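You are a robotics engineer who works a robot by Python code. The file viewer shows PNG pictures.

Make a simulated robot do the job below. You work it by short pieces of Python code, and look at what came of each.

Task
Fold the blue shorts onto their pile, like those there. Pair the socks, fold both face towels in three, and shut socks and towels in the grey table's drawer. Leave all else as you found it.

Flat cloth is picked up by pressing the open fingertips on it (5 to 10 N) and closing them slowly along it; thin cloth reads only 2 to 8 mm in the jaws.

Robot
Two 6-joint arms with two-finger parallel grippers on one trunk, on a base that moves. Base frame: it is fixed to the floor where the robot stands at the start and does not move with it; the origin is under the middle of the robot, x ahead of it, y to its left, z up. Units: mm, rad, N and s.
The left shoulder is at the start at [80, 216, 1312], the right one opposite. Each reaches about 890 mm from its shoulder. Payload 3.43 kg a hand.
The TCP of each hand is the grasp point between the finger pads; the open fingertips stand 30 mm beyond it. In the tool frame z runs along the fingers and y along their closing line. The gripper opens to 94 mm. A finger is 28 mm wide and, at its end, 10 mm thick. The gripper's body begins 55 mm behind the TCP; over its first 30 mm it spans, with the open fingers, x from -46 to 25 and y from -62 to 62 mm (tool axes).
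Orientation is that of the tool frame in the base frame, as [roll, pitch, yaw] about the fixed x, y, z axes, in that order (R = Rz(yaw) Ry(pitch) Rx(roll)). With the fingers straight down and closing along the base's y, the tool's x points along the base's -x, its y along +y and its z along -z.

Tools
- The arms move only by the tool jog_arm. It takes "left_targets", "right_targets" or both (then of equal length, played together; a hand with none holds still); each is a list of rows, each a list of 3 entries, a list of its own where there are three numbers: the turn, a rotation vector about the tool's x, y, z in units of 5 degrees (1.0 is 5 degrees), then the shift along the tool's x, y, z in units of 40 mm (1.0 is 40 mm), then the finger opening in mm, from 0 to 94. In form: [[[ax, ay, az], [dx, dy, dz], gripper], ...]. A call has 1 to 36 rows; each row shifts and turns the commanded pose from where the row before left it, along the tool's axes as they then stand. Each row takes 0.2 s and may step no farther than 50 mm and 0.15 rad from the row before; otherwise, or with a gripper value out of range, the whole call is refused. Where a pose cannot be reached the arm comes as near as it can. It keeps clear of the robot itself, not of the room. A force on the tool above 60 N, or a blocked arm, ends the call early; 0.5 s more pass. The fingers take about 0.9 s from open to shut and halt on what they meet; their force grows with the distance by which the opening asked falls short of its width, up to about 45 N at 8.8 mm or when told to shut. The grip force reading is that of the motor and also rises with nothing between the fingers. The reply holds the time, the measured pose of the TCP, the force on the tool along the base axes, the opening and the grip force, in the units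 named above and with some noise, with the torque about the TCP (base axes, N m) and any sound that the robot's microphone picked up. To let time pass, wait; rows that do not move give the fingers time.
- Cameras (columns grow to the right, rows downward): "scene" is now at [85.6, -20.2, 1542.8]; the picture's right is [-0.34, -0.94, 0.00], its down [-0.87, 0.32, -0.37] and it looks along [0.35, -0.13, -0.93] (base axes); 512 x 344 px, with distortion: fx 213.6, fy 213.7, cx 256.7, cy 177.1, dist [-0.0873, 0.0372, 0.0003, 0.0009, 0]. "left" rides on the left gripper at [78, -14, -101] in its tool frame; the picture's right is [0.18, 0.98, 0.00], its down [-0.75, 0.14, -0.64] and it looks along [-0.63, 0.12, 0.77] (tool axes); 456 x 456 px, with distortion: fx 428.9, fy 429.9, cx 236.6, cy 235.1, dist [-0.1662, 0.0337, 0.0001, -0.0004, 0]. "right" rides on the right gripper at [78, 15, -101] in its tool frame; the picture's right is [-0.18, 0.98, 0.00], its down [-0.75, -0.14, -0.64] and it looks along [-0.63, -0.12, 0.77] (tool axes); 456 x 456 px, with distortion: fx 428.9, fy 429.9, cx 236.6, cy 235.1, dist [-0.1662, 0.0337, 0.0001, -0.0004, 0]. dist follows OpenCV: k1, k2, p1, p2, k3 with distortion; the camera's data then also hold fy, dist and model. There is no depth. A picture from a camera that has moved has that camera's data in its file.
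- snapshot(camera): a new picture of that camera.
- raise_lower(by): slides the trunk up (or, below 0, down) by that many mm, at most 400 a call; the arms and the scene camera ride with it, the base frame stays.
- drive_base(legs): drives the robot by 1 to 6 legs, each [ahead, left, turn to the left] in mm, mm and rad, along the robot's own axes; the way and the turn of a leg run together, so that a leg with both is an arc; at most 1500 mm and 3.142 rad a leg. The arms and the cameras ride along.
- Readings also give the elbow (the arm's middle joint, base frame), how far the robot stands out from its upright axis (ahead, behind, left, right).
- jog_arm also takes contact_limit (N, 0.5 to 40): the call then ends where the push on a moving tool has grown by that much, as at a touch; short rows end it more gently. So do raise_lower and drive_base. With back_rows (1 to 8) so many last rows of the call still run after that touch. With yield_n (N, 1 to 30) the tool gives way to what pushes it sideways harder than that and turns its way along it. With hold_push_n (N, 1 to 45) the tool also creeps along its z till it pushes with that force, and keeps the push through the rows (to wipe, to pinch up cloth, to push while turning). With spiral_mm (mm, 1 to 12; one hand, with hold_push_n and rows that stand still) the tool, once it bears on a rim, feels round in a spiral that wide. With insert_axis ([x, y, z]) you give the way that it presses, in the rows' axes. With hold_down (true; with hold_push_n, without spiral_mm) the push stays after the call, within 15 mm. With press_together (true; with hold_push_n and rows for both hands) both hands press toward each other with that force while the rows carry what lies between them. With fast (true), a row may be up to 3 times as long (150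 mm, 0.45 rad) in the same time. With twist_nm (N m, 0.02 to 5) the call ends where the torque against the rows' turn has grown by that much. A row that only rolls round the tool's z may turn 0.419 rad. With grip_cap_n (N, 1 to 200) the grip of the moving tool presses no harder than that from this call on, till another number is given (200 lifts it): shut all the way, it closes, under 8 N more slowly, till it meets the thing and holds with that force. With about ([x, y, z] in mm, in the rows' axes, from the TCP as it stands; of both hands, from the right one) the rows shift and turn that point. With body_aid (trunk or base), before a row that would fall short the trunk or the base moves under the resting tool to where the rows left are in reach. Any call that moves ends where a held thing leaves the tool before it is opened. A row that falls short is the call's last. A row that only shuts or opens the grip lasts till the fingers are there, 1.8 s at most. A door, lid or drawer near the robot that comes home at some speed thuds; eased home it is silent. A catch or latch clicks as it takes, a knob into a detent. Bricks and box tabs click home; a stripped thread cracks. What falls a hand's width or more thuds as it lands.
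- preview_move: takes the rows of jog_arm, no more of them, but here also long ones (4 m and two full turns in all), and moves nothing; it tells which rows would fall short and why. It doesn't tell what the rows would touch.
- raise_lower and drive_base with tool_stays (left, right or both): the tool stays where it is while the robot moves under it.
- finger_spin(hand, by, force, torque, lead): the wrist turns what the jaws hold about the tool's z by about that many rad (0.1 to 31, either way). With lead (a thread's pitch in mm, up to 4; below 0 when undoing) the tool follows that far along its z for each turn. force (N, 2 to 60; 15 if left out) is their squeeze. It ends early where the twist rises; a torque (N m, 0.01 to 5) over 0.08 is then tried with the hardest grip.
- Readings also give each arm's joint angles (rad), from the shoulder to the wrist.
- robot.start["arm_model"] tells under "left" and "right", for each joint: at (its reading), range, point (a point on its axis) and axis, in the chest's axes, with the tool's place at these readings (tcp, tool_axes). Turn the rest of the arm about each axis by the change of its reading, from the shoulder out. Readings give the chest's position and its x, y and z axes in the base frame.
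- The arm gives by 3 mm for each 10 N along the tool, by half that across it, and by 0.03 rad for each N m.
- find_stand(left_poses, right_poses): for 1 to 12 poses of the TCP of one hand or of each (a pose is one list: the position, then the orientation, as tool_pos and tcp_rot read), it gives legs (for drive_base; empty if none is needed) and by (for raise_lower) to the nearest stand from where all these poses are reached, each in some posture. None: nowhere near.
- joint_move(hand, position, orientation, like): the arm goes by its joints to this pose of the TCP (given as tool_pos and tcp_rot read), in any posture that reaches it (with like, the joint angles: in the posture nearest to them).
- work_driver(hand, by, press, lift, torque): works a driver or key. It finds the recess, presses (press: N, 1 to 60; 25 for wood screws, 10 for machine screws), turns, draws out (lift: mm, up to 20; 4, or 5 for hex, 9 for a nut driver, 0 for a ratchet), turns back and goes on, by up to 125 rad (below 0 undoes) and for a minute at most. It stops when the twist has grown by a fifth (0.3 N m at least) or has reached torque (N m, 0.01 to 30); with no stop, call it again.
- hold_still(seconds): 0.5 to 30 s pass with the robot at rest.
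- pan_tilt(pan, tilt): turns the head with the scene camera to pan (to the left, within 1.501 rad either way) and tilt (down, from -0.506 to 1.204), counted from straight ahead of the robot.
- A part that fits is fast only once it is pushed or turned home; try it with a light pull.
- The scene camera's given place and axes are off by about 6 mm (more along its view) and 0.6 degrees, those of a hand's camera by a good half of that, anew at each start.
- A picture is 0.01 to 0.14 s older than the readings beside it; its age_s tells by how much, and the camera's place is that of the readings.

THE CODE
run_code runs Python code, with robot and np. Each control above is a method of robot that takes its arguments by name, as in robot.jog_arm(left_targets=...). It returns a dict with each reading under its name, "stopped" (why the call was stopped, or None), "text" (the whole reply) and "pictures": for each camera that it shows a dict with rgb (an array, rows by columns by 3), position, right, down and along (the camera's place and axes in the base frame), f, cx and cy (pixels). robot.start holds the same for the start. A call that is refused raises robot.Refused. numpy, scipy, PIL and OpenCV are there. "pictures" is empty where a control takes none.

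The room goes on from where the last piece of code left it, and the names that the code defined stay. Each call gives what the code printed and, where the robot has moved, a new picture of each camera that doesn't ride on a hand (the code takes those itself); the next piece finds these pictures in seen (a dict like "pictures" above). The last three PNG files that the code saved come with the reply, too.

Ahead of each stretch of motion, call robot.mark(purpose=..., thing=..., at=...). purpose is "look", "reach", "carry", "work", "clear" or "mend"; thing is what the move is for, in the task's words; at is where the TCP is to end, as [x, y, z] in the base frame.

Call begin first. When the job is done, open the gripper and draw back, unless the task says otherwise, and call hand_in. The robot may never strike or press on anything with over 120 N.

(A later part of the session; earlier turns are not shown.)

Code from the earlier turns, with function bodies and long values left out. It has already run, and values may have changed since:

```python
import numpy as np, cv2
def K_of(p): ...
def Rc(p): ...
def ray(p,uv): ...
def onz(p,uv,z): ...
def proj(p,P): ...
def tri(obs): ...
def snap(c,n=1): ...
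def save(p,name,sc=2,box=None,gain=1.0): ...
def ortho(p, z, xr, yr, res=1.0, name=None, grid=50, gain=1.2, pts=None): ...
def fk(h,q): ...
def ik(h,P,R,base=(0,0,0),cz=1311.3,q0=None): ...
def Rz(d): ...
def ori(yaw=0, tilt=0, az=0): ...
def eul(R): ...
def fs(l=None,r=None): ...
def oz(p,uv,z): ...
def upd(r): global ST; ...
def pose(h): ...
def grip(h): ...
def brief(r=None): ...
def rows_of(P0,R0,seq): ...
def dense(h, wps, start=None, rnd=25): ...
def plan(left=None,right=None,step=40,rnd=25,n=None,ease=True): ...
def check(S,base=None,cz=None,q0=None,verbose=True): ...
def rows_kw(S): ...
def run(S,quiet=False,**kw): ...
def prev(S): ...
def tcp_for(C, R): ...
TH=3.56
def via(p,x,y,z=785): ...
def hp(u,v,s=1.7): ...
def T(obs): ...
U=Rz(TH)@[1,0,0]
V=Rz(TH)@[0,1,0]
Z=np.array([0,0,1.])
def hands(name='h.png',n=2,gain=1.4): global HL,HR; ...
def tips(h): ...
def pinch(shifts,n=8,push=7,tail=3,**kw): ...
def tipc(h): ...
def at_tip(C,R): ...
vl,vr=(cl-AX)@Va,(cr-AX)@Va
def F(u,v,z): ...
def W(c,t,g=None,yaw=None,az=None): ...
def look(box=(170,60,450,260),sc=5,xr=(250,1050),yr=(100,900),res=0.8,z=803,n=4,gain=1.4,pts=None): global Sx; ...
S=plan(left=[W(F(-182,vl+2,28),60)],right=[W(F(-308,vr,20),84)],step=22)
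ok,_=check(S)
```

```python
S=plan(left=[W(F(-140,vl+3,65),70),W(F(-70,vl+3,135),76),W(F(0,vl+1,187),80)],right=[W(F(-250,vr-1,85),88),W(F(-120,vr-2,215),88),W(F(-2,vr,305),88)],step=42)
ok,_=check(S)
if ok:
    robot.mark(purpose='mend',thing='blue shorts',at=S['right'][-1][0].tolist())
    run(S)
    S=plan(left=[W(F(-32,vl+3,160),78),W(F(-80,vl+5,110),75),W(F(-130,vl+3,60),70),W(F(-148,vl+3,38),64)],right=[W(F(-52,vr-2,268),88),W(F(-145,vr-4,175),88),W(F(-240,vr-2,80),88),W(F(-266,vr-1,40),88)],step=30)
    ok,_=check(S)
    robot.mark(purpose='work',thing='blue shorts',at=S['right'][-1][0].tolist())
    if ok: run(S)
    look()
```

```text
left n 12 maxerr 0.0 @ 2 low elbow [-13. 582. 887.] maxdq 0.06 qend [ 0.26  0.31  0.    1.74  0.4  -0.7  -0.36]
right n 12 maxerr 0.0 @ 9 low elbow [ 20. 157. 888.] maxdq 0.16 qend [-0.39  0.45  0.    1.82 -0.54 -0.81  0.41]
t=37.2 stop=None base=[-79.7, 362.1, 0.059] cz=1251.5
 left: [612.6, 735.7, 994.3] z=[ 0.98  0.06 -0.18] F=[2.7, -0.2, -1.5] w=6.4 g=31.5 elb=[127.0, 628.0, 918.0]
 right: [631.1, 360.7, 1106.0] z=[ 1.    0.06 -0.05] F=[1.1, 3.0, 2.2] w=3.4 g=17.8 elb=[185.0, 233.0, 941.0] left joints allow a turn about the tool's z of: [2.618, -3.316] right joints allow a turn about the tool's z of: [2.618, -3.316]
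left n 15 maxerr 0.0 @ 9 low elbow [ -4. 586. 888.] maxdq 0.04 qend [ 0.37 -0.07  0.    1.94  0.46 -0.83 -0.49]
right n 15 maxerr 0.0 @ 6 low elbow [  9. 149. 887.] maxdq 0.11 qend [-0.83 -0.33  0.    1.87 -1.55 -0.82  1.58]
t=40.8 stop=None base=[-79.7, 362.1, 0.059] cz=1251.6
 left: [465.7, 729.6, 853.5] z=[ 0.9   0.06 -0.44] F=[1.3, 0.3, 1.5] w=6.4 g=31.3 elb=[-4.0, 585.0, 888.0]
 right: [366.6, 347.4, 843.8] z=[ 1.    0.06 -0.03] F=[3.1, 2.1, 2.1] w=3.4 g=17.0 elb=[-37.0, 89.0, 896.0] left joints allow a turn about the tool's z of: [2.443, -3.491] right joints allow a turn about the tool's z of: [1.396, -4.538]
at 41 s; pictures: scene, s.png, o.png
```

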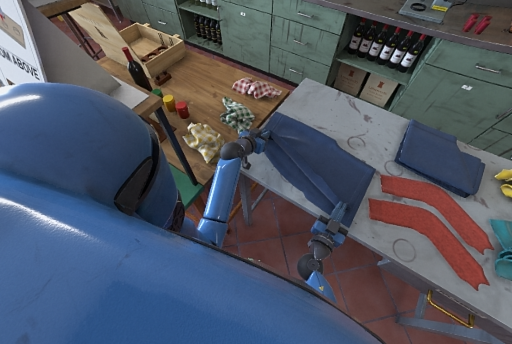

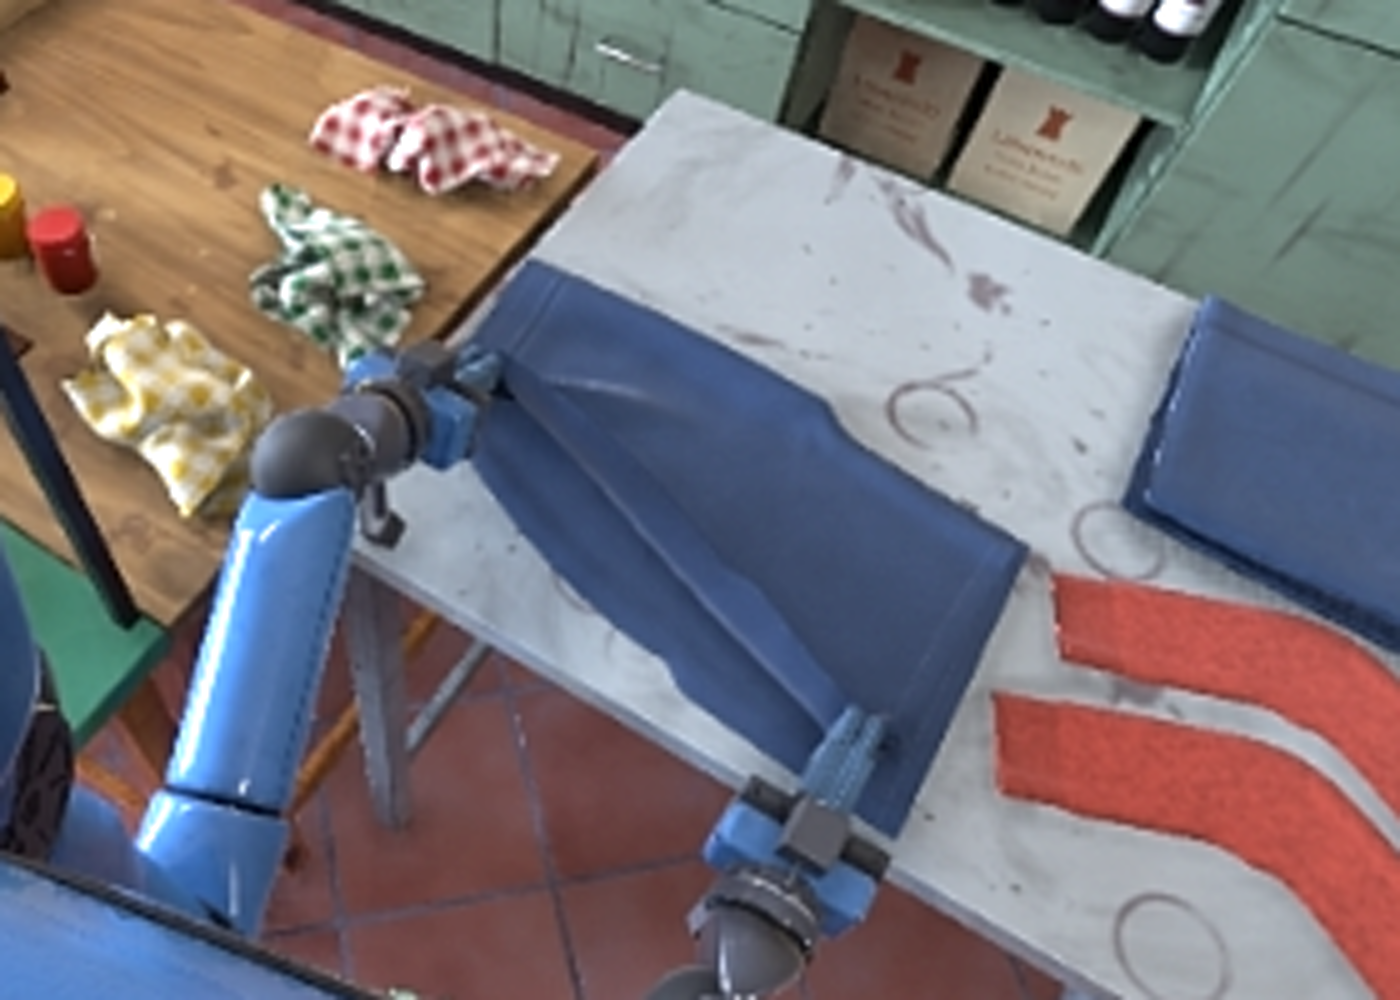

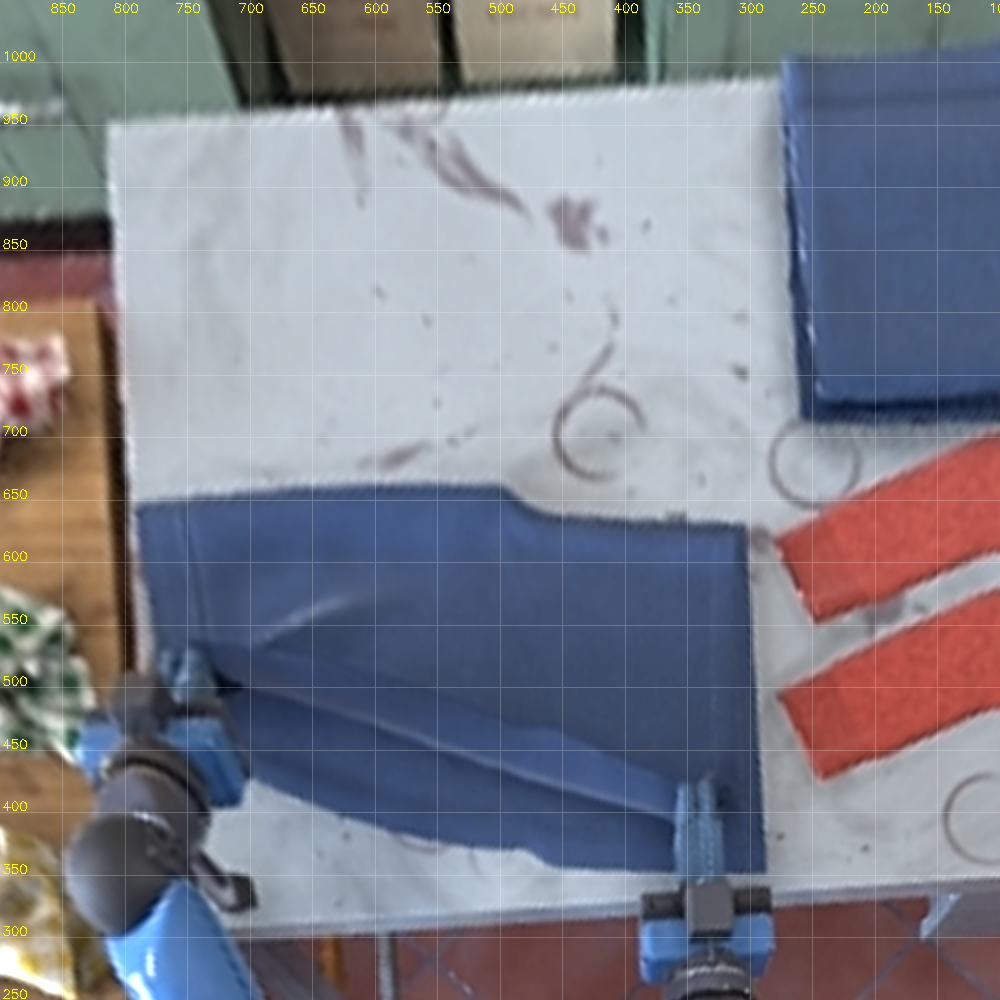

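```python
S=plan(left=[W(F(-152,vl+10,38),64,36),W(F(-215,vl+15,48),58,40),W(F(-235,vl+20,90),45,46)],right=[W(F(-270,vr-8,40),88,36),W(F(-332,vr-15,44),80,40),W(F(-345,vr-40,90),60,46)],n=12)
ok,_=check(S);prev(S)
if ok:
    robot.mark(purpose='clear',thing='blue shorts',at=S['right'][-1][0].tolist())
    run(S);look()
```

```text
left n 12 maxerr 0.0 @ 5 low elbow [-13. 582. 887.] maxdq 0.08 qend [ 0.48 -0.04  0.    2.29  0.33 -1.53 -0.37]
right n 12 maxerr 0.0 @ 11 low elbow [-44.  82. 899.] maxdq 0.09 qend [-0.88 -0.47  0.    2.47 -0.77 -1.27  0.82]
every row is in reach
t=45.1 stop=None base=[-79.7, 362.1, 0.059] cz=1251.6
 left: [384.0, 742.5, 914.5] z=[ 0.71  0.04 -0.71] F=[1.0, 2.0, -0.2] w=46.1 g=0.1 elb=[8.0, 594.0, 888.0]
 right: [292.0, 302.8, 907.8] z=[ 0.86  0.06 -0.5 ] F=[0.7, 1.8, 0.8] w=45.8 g=0.1 elb=[-63.0, 45.0, 912.0] left joints allow a turn about the tool's z of: [2.618, -3.316] right joints allow a turn about the tool's z of: [2.094, -3.84]
at 45 s; pictures: scene, s.png, o.png
```

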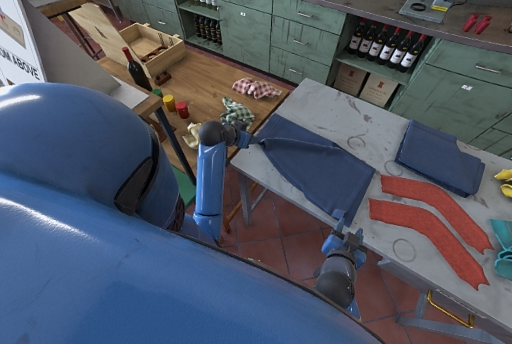

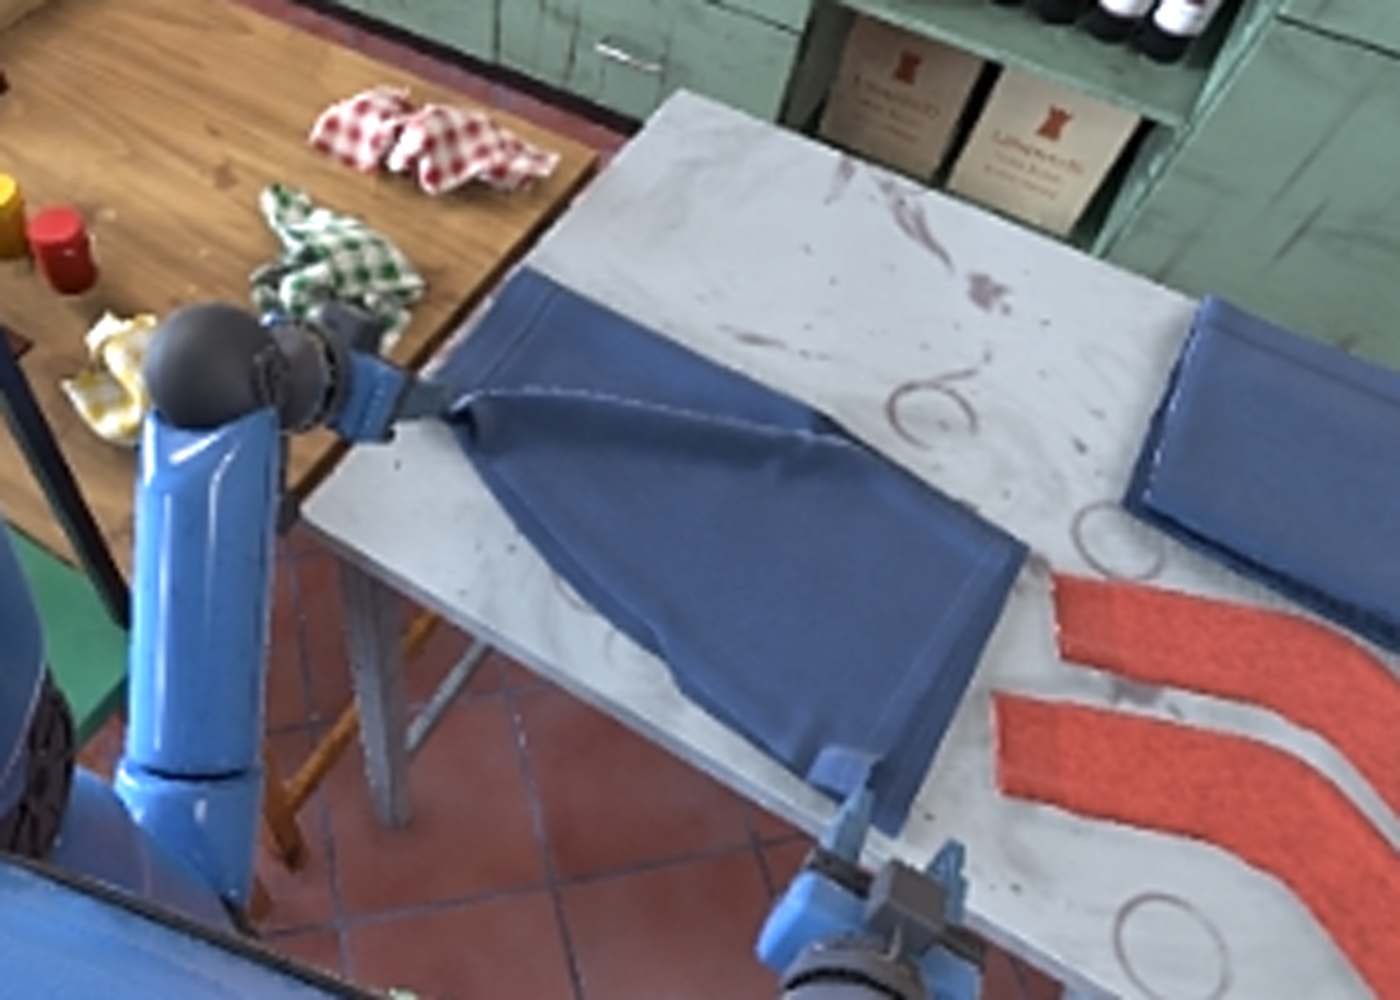

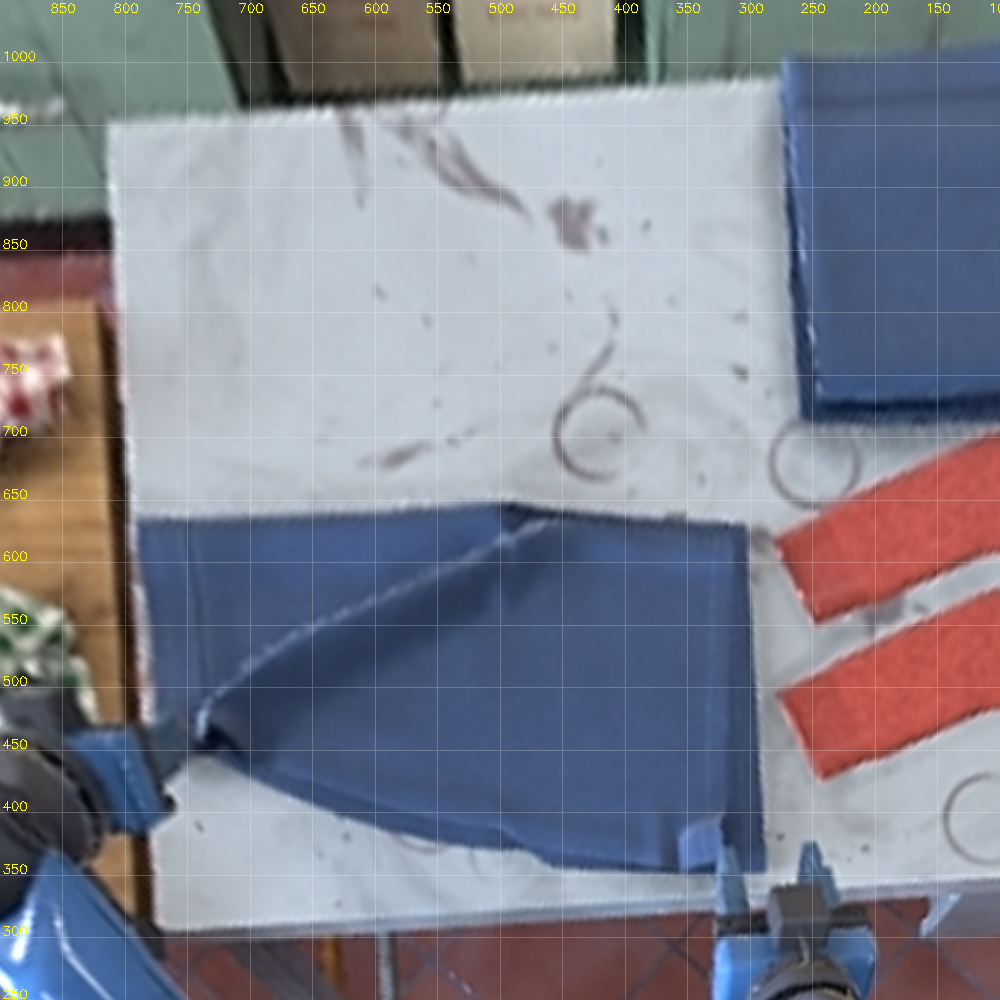

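```python
hands(n=3,gain=1.6)
Sx=snap('scene',12);save(Sx,'s.png',10,(245,105,385,235),gain=1.8)
```

```text
at 45 s; pictures: h.png, s.png
```

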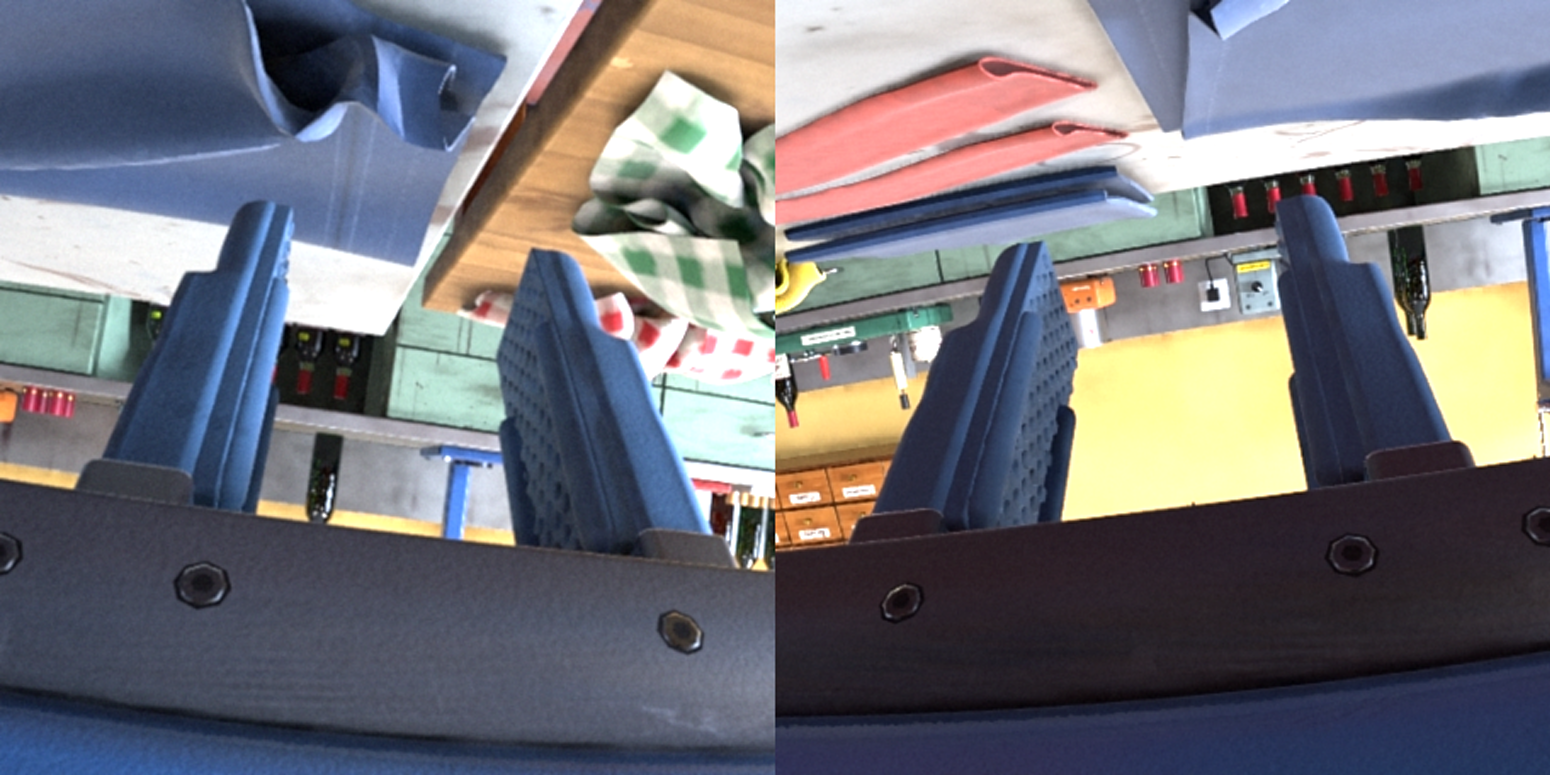

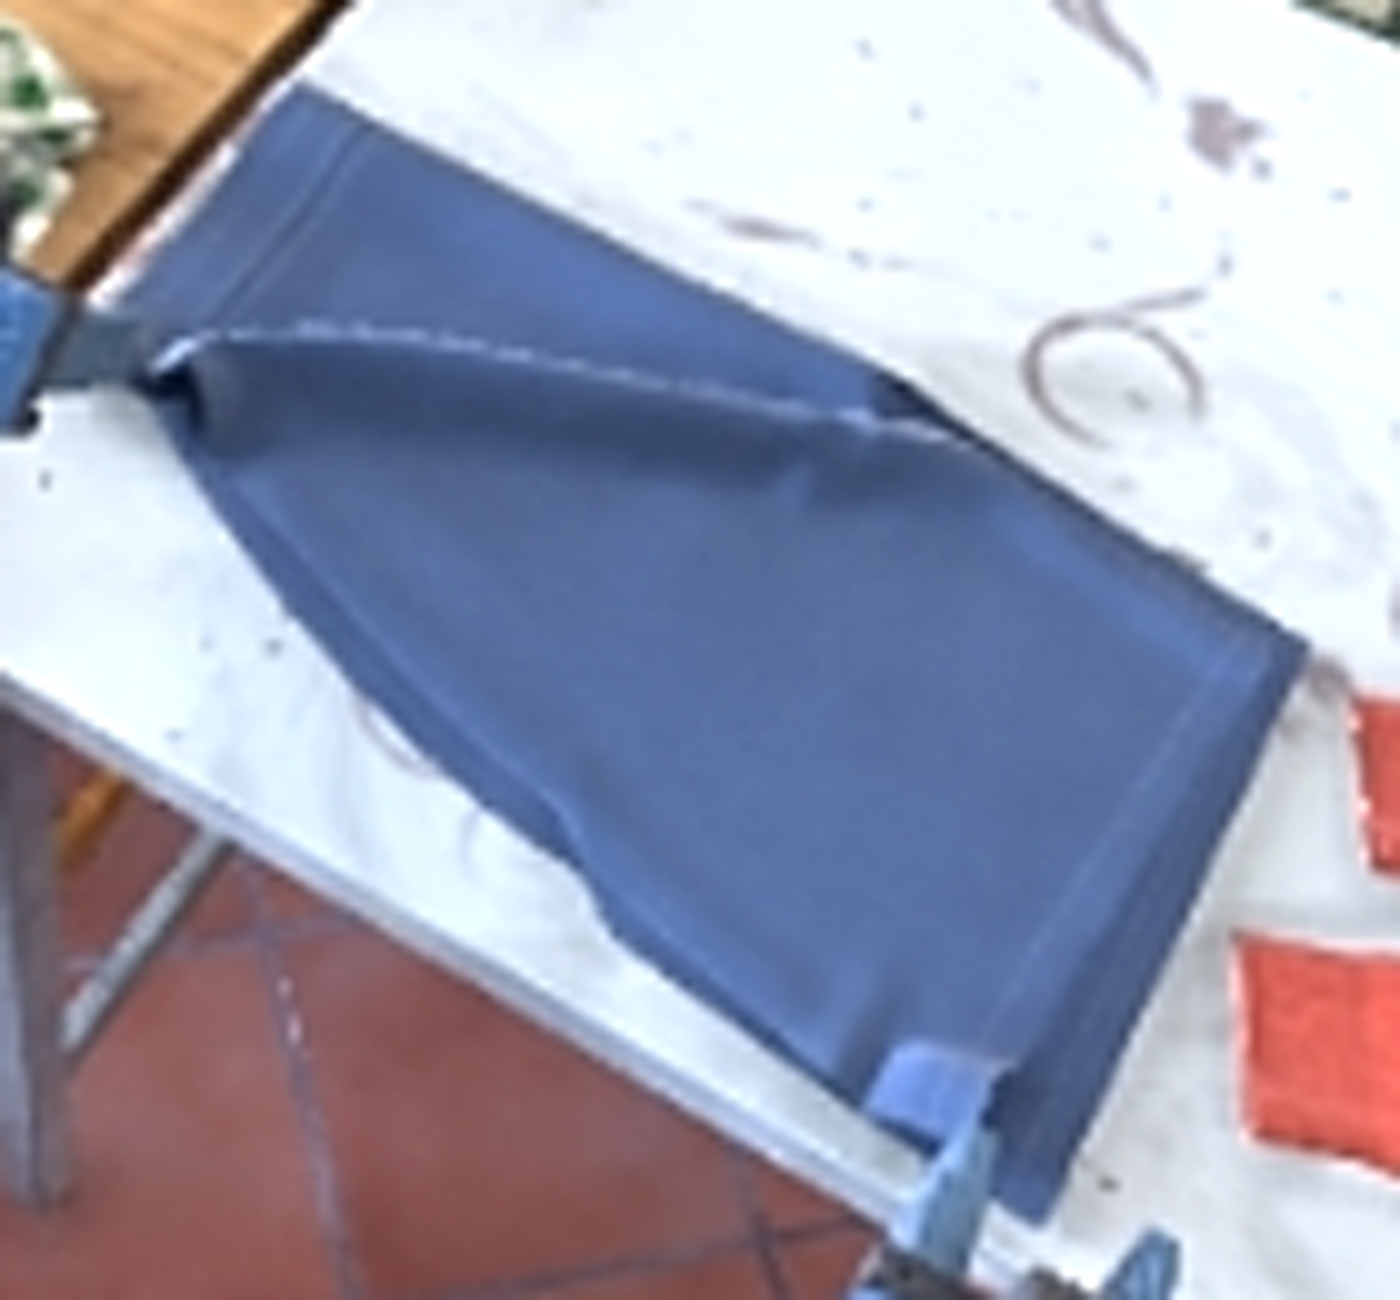

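```python
def WC(c,t=0,g=None,yaw=None,az=None):
    R=ori(TH if yaw is None else yaw,t,TH if az is None else az);return (tcp_for(c,R),R,g)
S=plan(left=[WC([450,750,865],22,30),WC([500,752,825],10,14)],right=[WC([385,340,865],25,30),WC([432,352,822],8,16)],step=40)
ok,_=check(S);prev(S)
if ok:
    robot.mark(purpose='reach',thing='blue shorts',at=S['right'][-1][0].tolist())
    run(S);hands(gain=1.6)
```

```text
left n 9 maxerr 0.0 @ 4 low elbow [ 20. 601. 889.] maxdq 0.15 qend [ 0.27  0.52  0.    1.5   0.05 -1.85 -0.25]
right n 9 maxerr 0.0 @ 6 low elbow [ 18. 156. 888.] maxdq 0.16 qend [-0.4   0.34  0.    1.77 -0.06 -1.99  0.37]
every row is in reach
t=47.4 stop=None base=[-79.7, 362.1, 0.059] cz=1251.6
 left: [509.0, 752.2, 856.7] z=[ 0.17  0.01 -0.99] F=[-0.4, 1.2, 0.3] w=14.1 g=0.0 elb=[188.0, 651.0, 955.0]
 right: [441.4, 351.7, 853.6] z=[ 0.14  0.   -0.99] F=[-0.4, 0.5, -1.0] w=15.7 g=0.0 elb=[153.0, 221.0, 923.0] left joints allow a turn about the tool's z of: [2.618, -3.142] right joints allow a turn about the tool's z of: [2.618, -3.316]
at 47 s; pictures: scene, h.png
```

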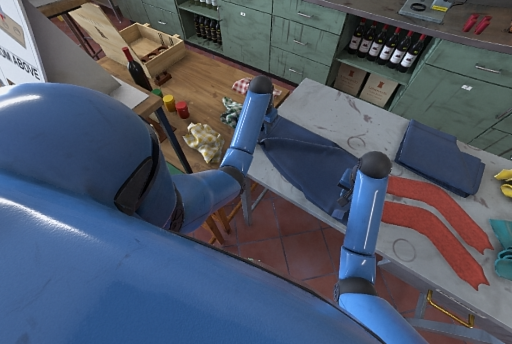

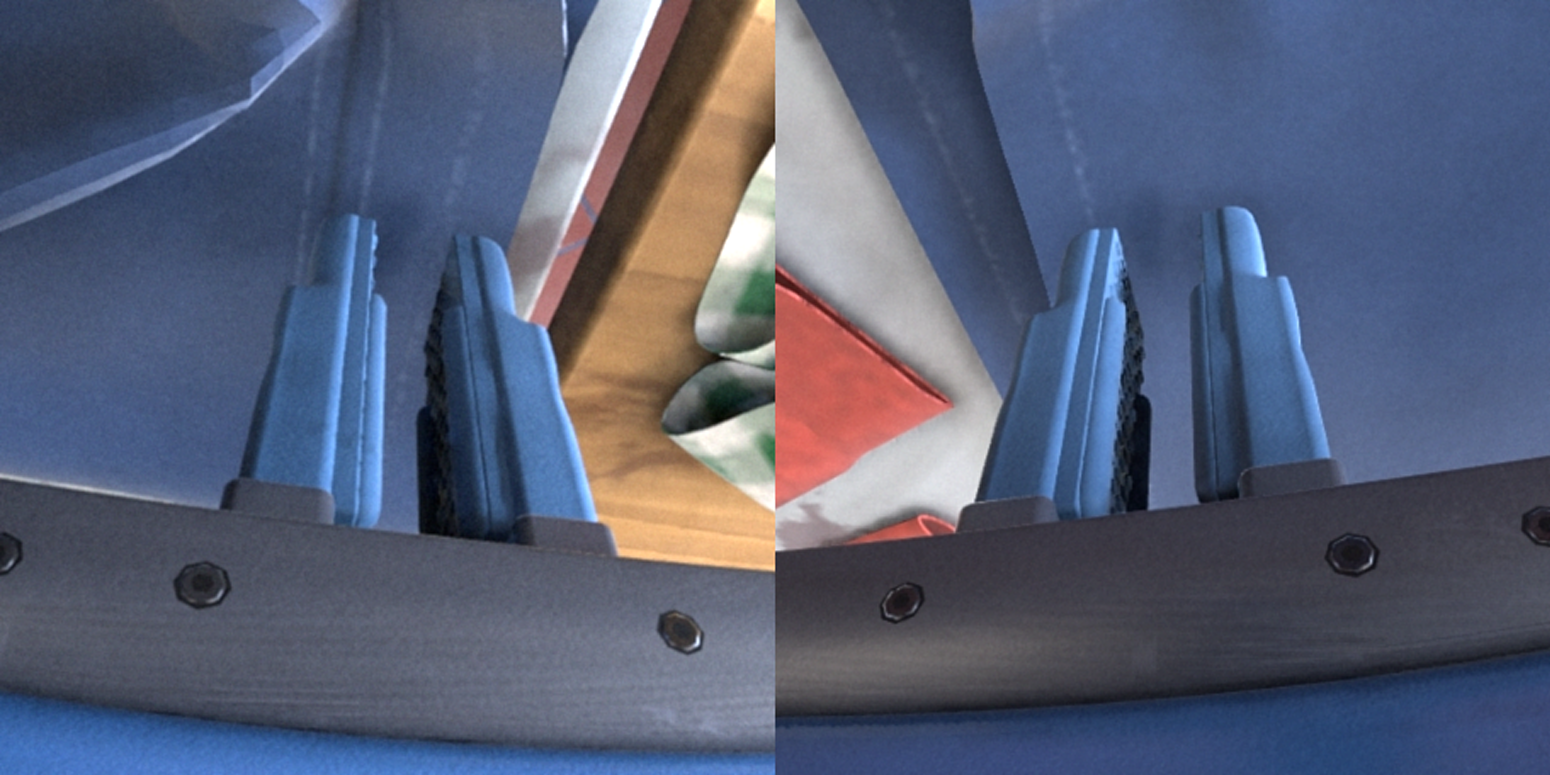

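```python
print(oz(HR,[hp(1040-775,270),hp(972-775,20),hp(1000-775,400),hp(800-775,0)],805).tolist(),oz(HL,[hp(510,250),hp(565,60)],808).tolist())
robot.mark(purpose='work',thing='blue shorts',at=(pose('left')[0]-Z*15).tolist())
P,R=pose('left');Pr,Rr=pose('right')
run({'left':[(P-Z*12,R,14)],'right':[(Pr-Z*12,Rr,16)]},quiet=True)
P,R=pose('left')
r=run({'left':[(P-Z*2,R,14)]*4},hold_push_n=12,hold_down=True)
P,R=pose('right')
robot.mark(purpose='work',thing='blue shorts',at=(P-Z*4-V*30-U*9).tolist())
seq=[(P-Z*2,R,16)]*4+[(P-Z*2+(-V*30-U*9)*i/6,R,16) for i in range(1,7)]
r=run({'right':seq},hold_push_n=4)
hands(gain=1.6);look()
```

```text
[[451.0, 319.0, 805.0], [392.0, 321.0, 805.0], [494.0, 296.0, 805.0], [382.0, 290.0, 805.0]] [[514.0, 778.0, 808.0], [468.0, 773.0, 808.0]]
t=49.5 stop=None base=[-79.7, 362.2, 0.059] cz=1251.6
 left: [509.2, 752.7, 837.9] z=[ 0.17  0.01 -0.98] F=[-0.6, 2.5, 8.7] w=14.1 g=0.1 elb=[184.0, 650.0, 952.0]
 right: [441.5, 351.7, 841.6] z=[ 0.14  0.01 -0.99] F=[0.3, 0.7, 0.0] w=15.7 g=0.1 elb=[150.0, 219.0, 921.0] left joints allow a turn about the tool's z of: [2.618, -3.142]
t=52.0 stop=None base=[-79.7, 362.2, 0.059] cz=1251.6
 left: [509.3, 752.8, 837.5] z=[ 0.17  0.01 -0.98] F=[-1.7, 0.9, 11.2] w=14.1 g=0.1 elb=[184.0, 650.0, 952.0]
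 right: [435.0, 322.2, 836.0] z=[ 0.14  0.01 -0.99] F=[1.3, 3.2, 3.9] w=15.8 g=0.5 elb=[137.0, 204.0, 913.0] right joints allow a turn about the tool's z of: [2.618, -3.316]
at 52 s; pictures: scene, h.png, s.png, o.png
```

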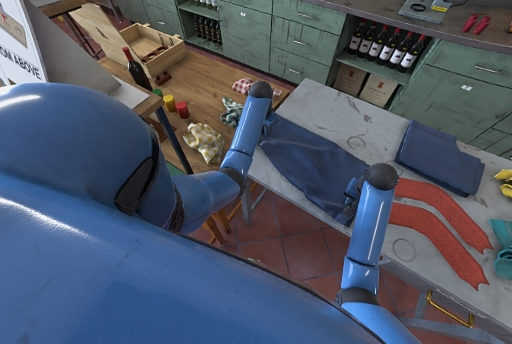

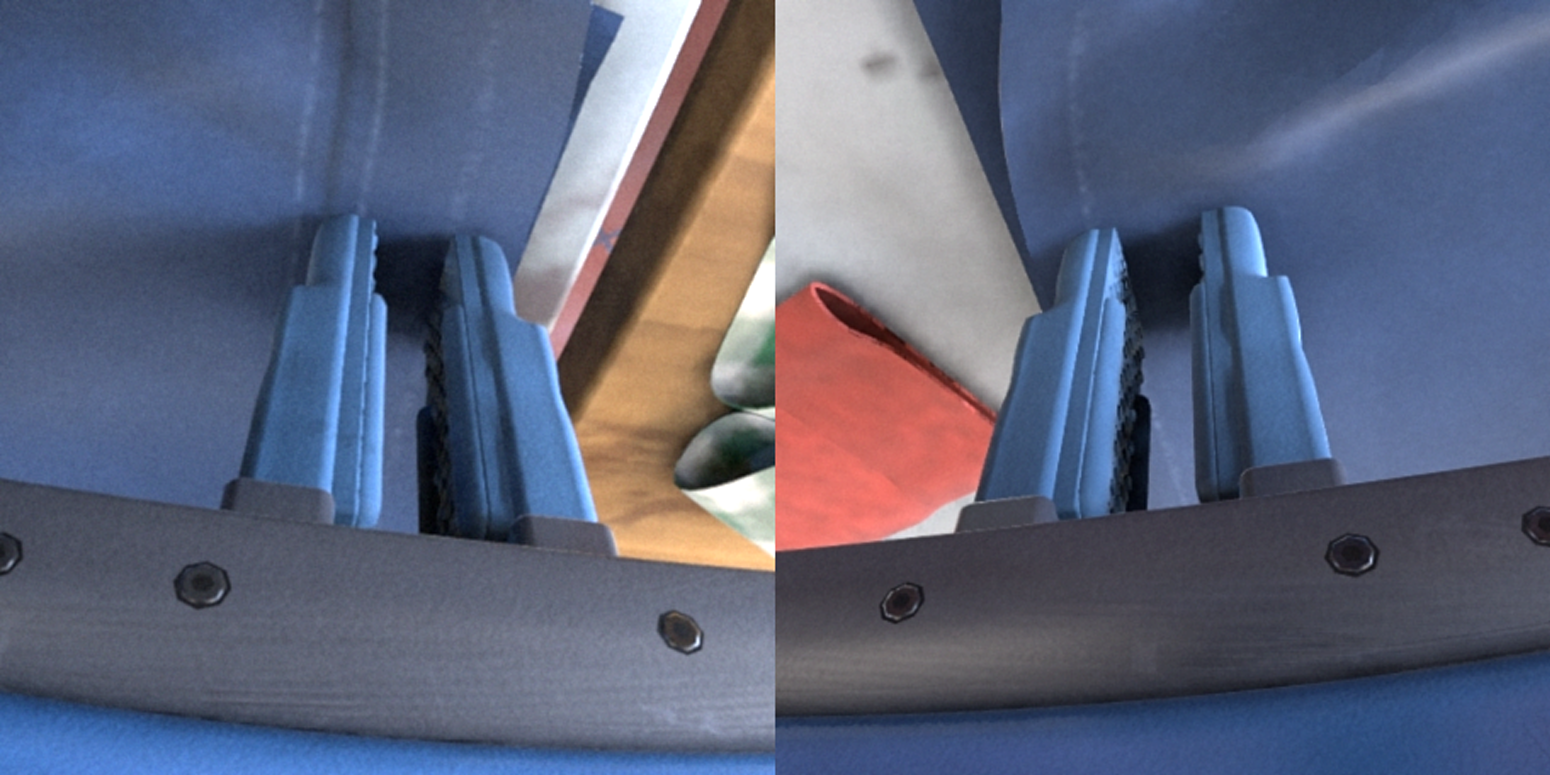

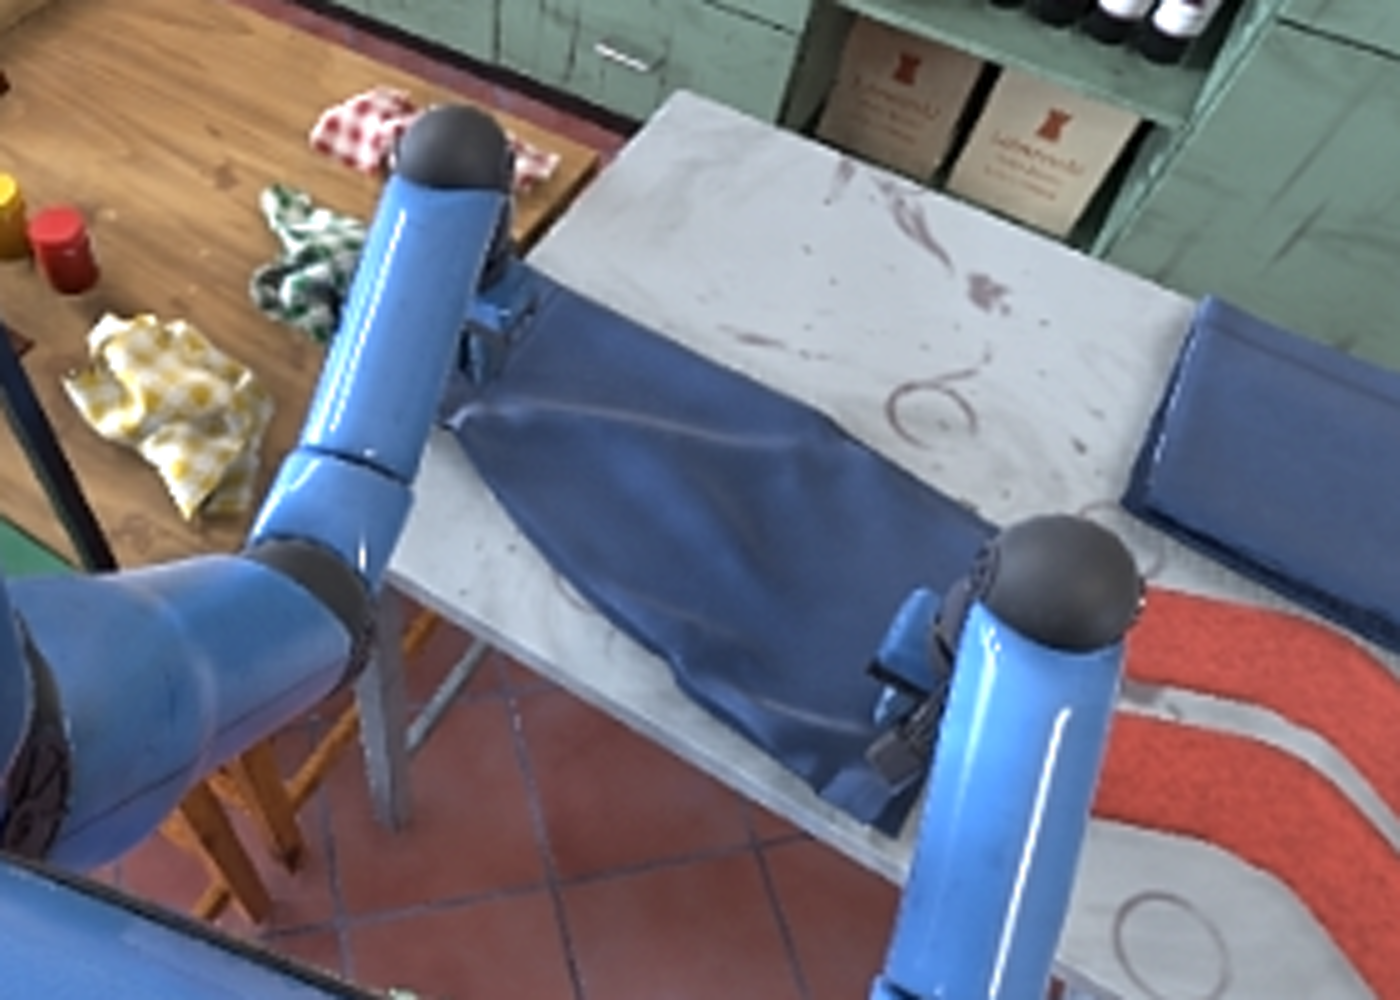

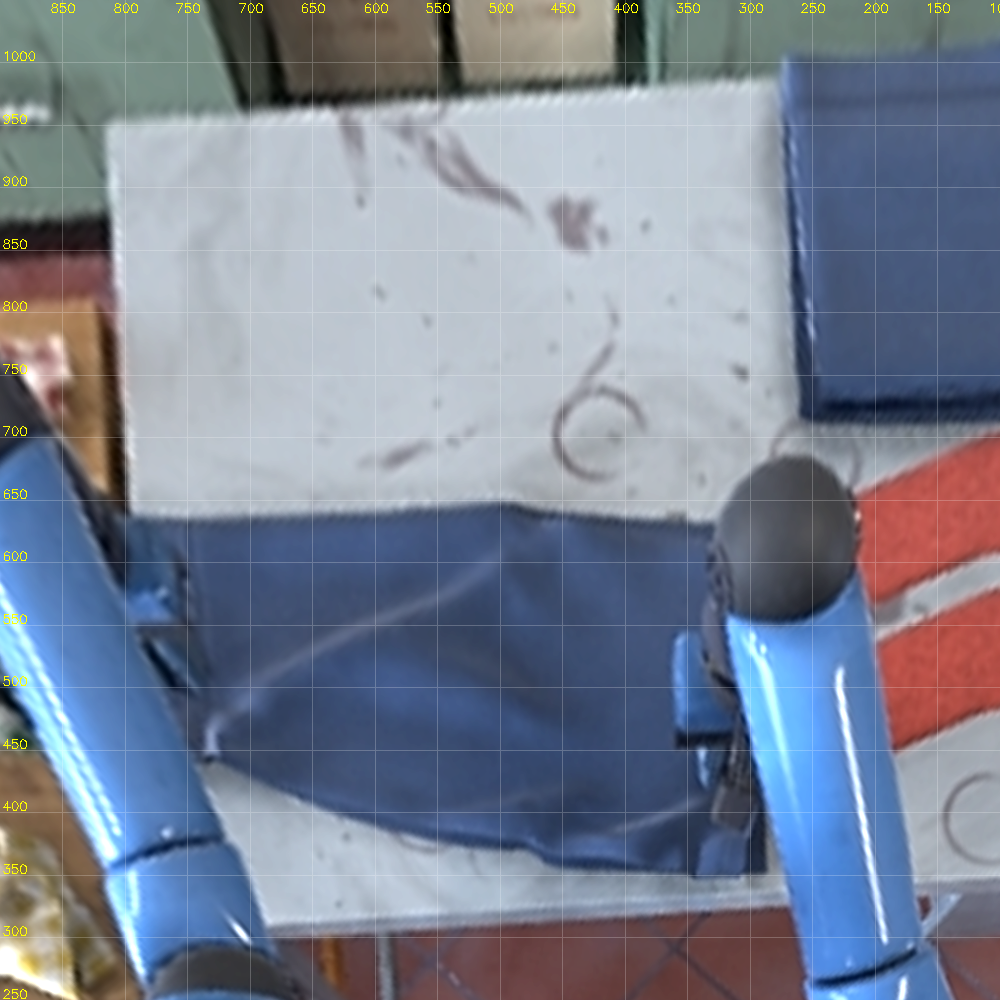

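```python
P,R=pose('right')
robot.mark(purpose='work',thing='blue shorts',at=(P-U*105).tolist())
R2_=ori(TH,14,TH)
c0=P+30*R[:,2]
S=plan(right=[(P+Z*4-U*4,R,16),(P+Z*4.5-U*60-V*2,ori(TH,10,TH),16),(P+Z*4.5-U*112-V*4,R2_,16)],step=16,rnd=4)
ok,_=check(S)
if ok:
    run(S)
    P,R=pose('right');Pl,Rl=pose('left')
    robot.mark(purpose='clear',thing='blue shorts',at=(P+Z*70-V*60).tolist())
    S=plan(right=[(P+Z*40-V*10,ori(TH,22,TH),30),(P+Z*70-V*90+U*30,ori(TH,28,TH),40)],left=[(Pl+Z*25,ori(TH,12,TH),14),(Pl+Z*60+U*20,ori(TH,15,TH),50)])
    ok,_=check(S)
    if ok: run(S)
    look()
```

```text
right n 9 maxerr 0.0 @ 2 low elbow [ 32. 163. 888.] maxdq 0.05 qend [-0.48 -0.04  0.    2.22 -0.12 -1.96  0.42]
t=54.4 stop=None base=[-79.7, 362.1, 0.059] cz=1251.6
 left: [509.7, 752.8, 837.4] z=[ 0.17  0.01 -0.99] F=[-3.6, 0.4, 12.1] w=14.1 g=0.1 elb=[185.0, 650.0, 953.0]
 right: [323.4, 309.9, 839.5] z=[ 0.24  0.01 -0.97] F=[0.8, 1.3, -0.4] w=15.7 g=0.0 elb=[34.0, 163.0, 888.0] right joints allow a turn about the tool's z of: [2.443, -3.316]
left n 4 maxerr 0.0 @ 3 low elbow [184. 650. 953.] maxdq 0.04 qend [ 0.27  0.57  0.    1.54  0.07 -1.85 -0.24]
right n 4 maxerr 0.0 @ 1 low elbow [ 21. 155. 888.] maxdq 0.14 qend [-0.19 -0.07  0.    2.44 -0.09 -1.89  0.14]
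t=55.8 stop=None base=[-79.7, 362.2, 0.059] cz=1251.6
 left: [530.5, 753.9, 891.7] z=[ 0.26  0.02 -0.97] F=[-1.1, 2.0, -0.8] w=49.4 g=0.1 elb=[200.0, 654.0, 964.0]
 right: [359.6, 222.9, 909.4] z=[ 0.47  0.02 -0.88] F=[1.0, 0.9, -0.2] w=40.3 g=0.1 elb=[25.0, 154.0, 888.0] left joints allow a turn about the tool's z of: [2.618, -3.142] right joints allow a turn about the tool's z of: [2.793, -3.142]
at 56 s; pictures: scene, s.png, o.png
```

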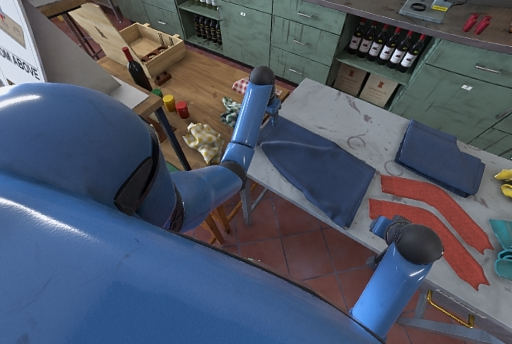

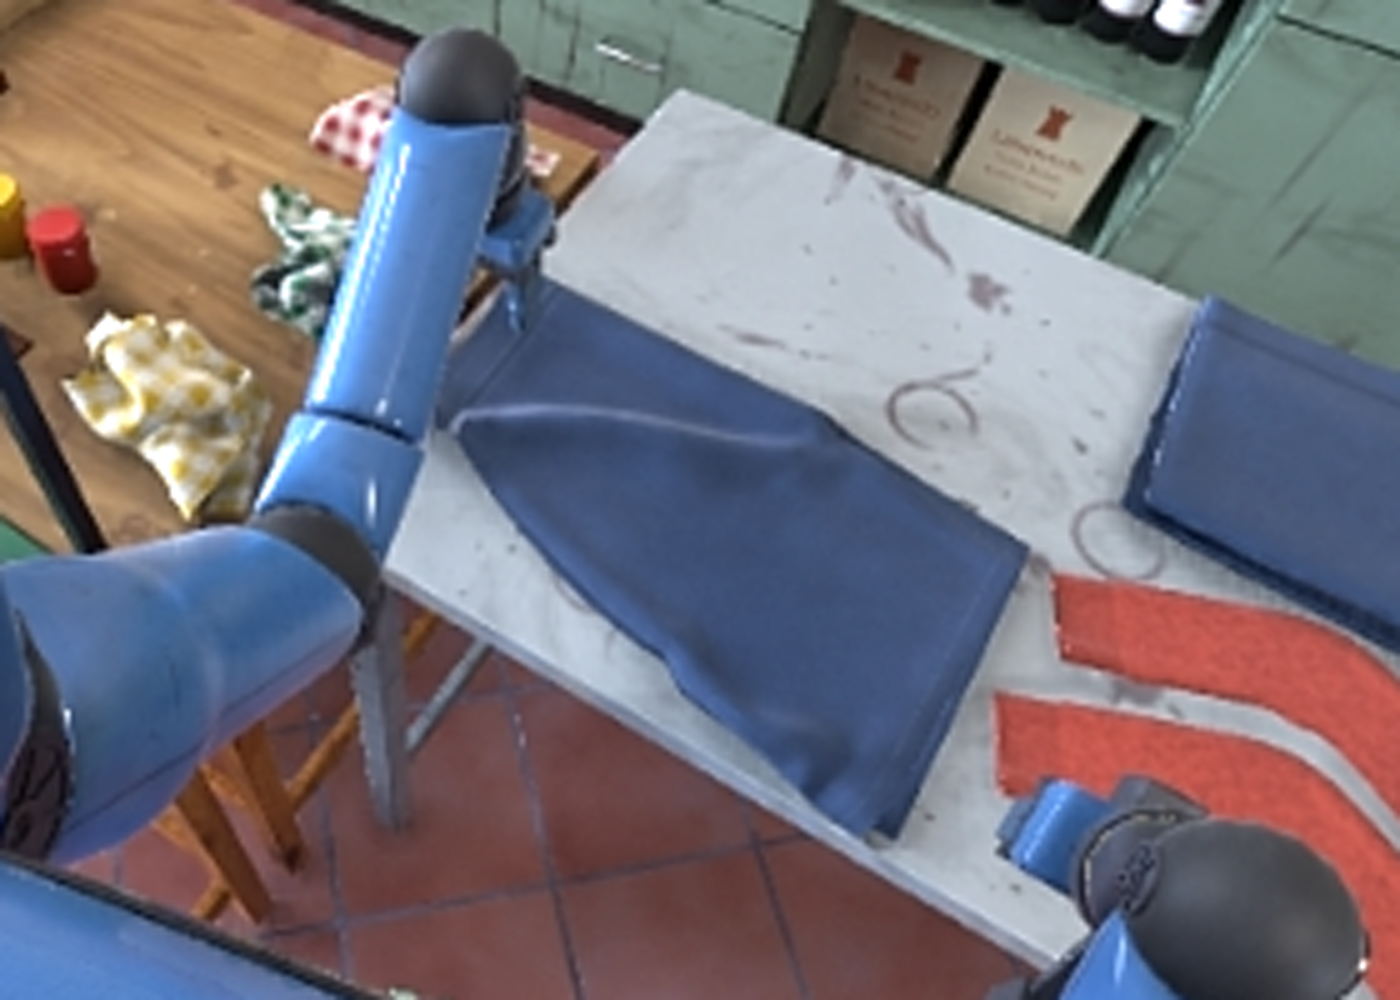

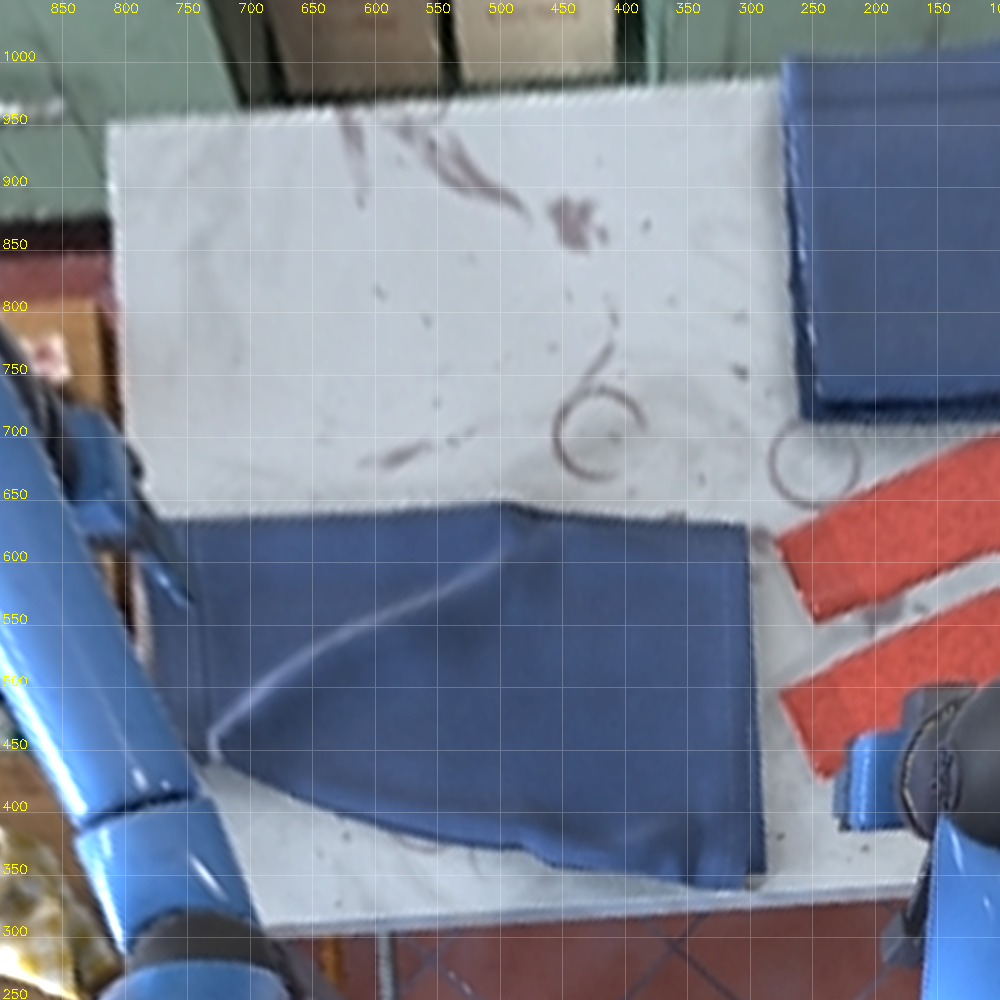

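```python
def arm_pts(h,q,base,cz):
    p,r,pts=fk(h,q);Rb=Rz(np.degrees(base[2]));o=np.array([base[0],base[1],cz])
    return [Rb@pts[1]+o,Rb@pts[3]+o,Rb@pts[5]+o,Rb@(p-55*r[:,2])+o]
def segd(a,b,c,d,n=9):
    t=np.linspace(0,1,n)[:,None];A=a+(b-a)*t;B=c+(d-c)*t
    return np.linalg.norm(A[:,None]-B[None],axis=2).min()
def armgap(ql,qr,base,cz):
    L=arm_pts('left',ql,base,cz);R=arm_pts('right',qr,base,cz)
    return min(segd(L[i],L[i+1],R[j],R[j+1]) for i in range(3) for j in range(3))
def TP(c,t=0,az=0,yaw=0,g=None):
    R=ori(TH+yaw,t,TH+az);return (at_tip(c,R),R,g)
f2=[TP([535,745,809]),TP([548,515,1015],15,0),TP([560,330,825],30,90)]
pk=[TP([620,500,810]),TP([400,488,812],35,0)]
res=[]
for bx,by,hd in [(100,450,-20),(60,480,-20),(100,420,-10),(130,400,-20),(40,450,-25),(100,450,-30),(60,420,-15),(20,480,-15)]:
  for cz in (1251,1311):
    b=(bx,by,np.radians(hd))
    e=[ik('left',P,R,b,cz)[1] for P,R,_ in f2]
    ql,el=ik('left',*pk[0][:2],b,cz);qr,er=ik('right',*pk[1][:2],b,cz)
    wr=Rz(-hd)@(arm_pts('right',qr,b,cz)[2]-[bx,by,0])
    print(bx,by,hd,cz,np.round(e),round(el),round(er),'gap',round(armgap(ql,qr,b,cz)),'wristR body',np.round(wr))
```

```text
100 450 -20 1251 [ 31. 109.  78.] 26 0 gap 106 wristR body [ 145.   84. 1005.]
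100 450 -20 1311 [ 0. 69. 39.] 0 0 gap 119 wristR body [ 145.   84. 1005.]
60 480 -20 1251 [30. 97. 47.] 18 0 gap 118 wristR body [ 193.   70. 1005.]
60 480 -20 1311 [ 0. 66.  9.] 0 0 gap 132 wristR body [ 193.   70. 1005.]
100 420 -10 1251 [30. 99. 67.] 22 0 gap 97 wristR body [ 153.   87. 1005.]
100 420 -10 1311 [ 0. 65. 27.] 0 0 gap 108 wristR body [ 153.   87. 1005.]
130 400 -20 1251 [ 31. 129.  90.] 30 0 gap 76 wristR body [ 100.  121. 1005.]
130 400 -20 1311 [ 0. 84. 56.] 0 0 gap 85 wristR body [ 100.  121. 1005.]
40 450 -25 1251 [29. 97. 63.] 20 0 gap 92 wristR body [ 192.  122. 1005.]
40 450 -25 1311 [ 0. 64. 23.] 0 0 gap 102 wristR body [ 192.  122. 1005.]
100 450 -30 1251 [ 30. 125.  89.] 30 0 gap 92 wristR body [ 129.  108. 1005.]
100 450 -30 1311 [ 0. 81. 54.] 0 0 gap 102 wristR body [ 129.  108. 1005.]
60 420 -15 1251 [28. 95. 59.] 18 0 gap 89 wristR body [ 183.  111. 1005.]
60 420 -15 1311 [ 0. 64. 19.] 0 0 gap 97 wristR body [ 183.  111. 1005.]
20 480 -15 1251 [26. 88.  8.] 1 0 gap 121 wristR body [ 237.   63. 1005.]
20 480 -15 1311 [ 0. 58.  0.] 0 0 gap 132 wristR body [ 237.   63. 1005.]
at 56 s; pictures: none, as the robot has not moved
```

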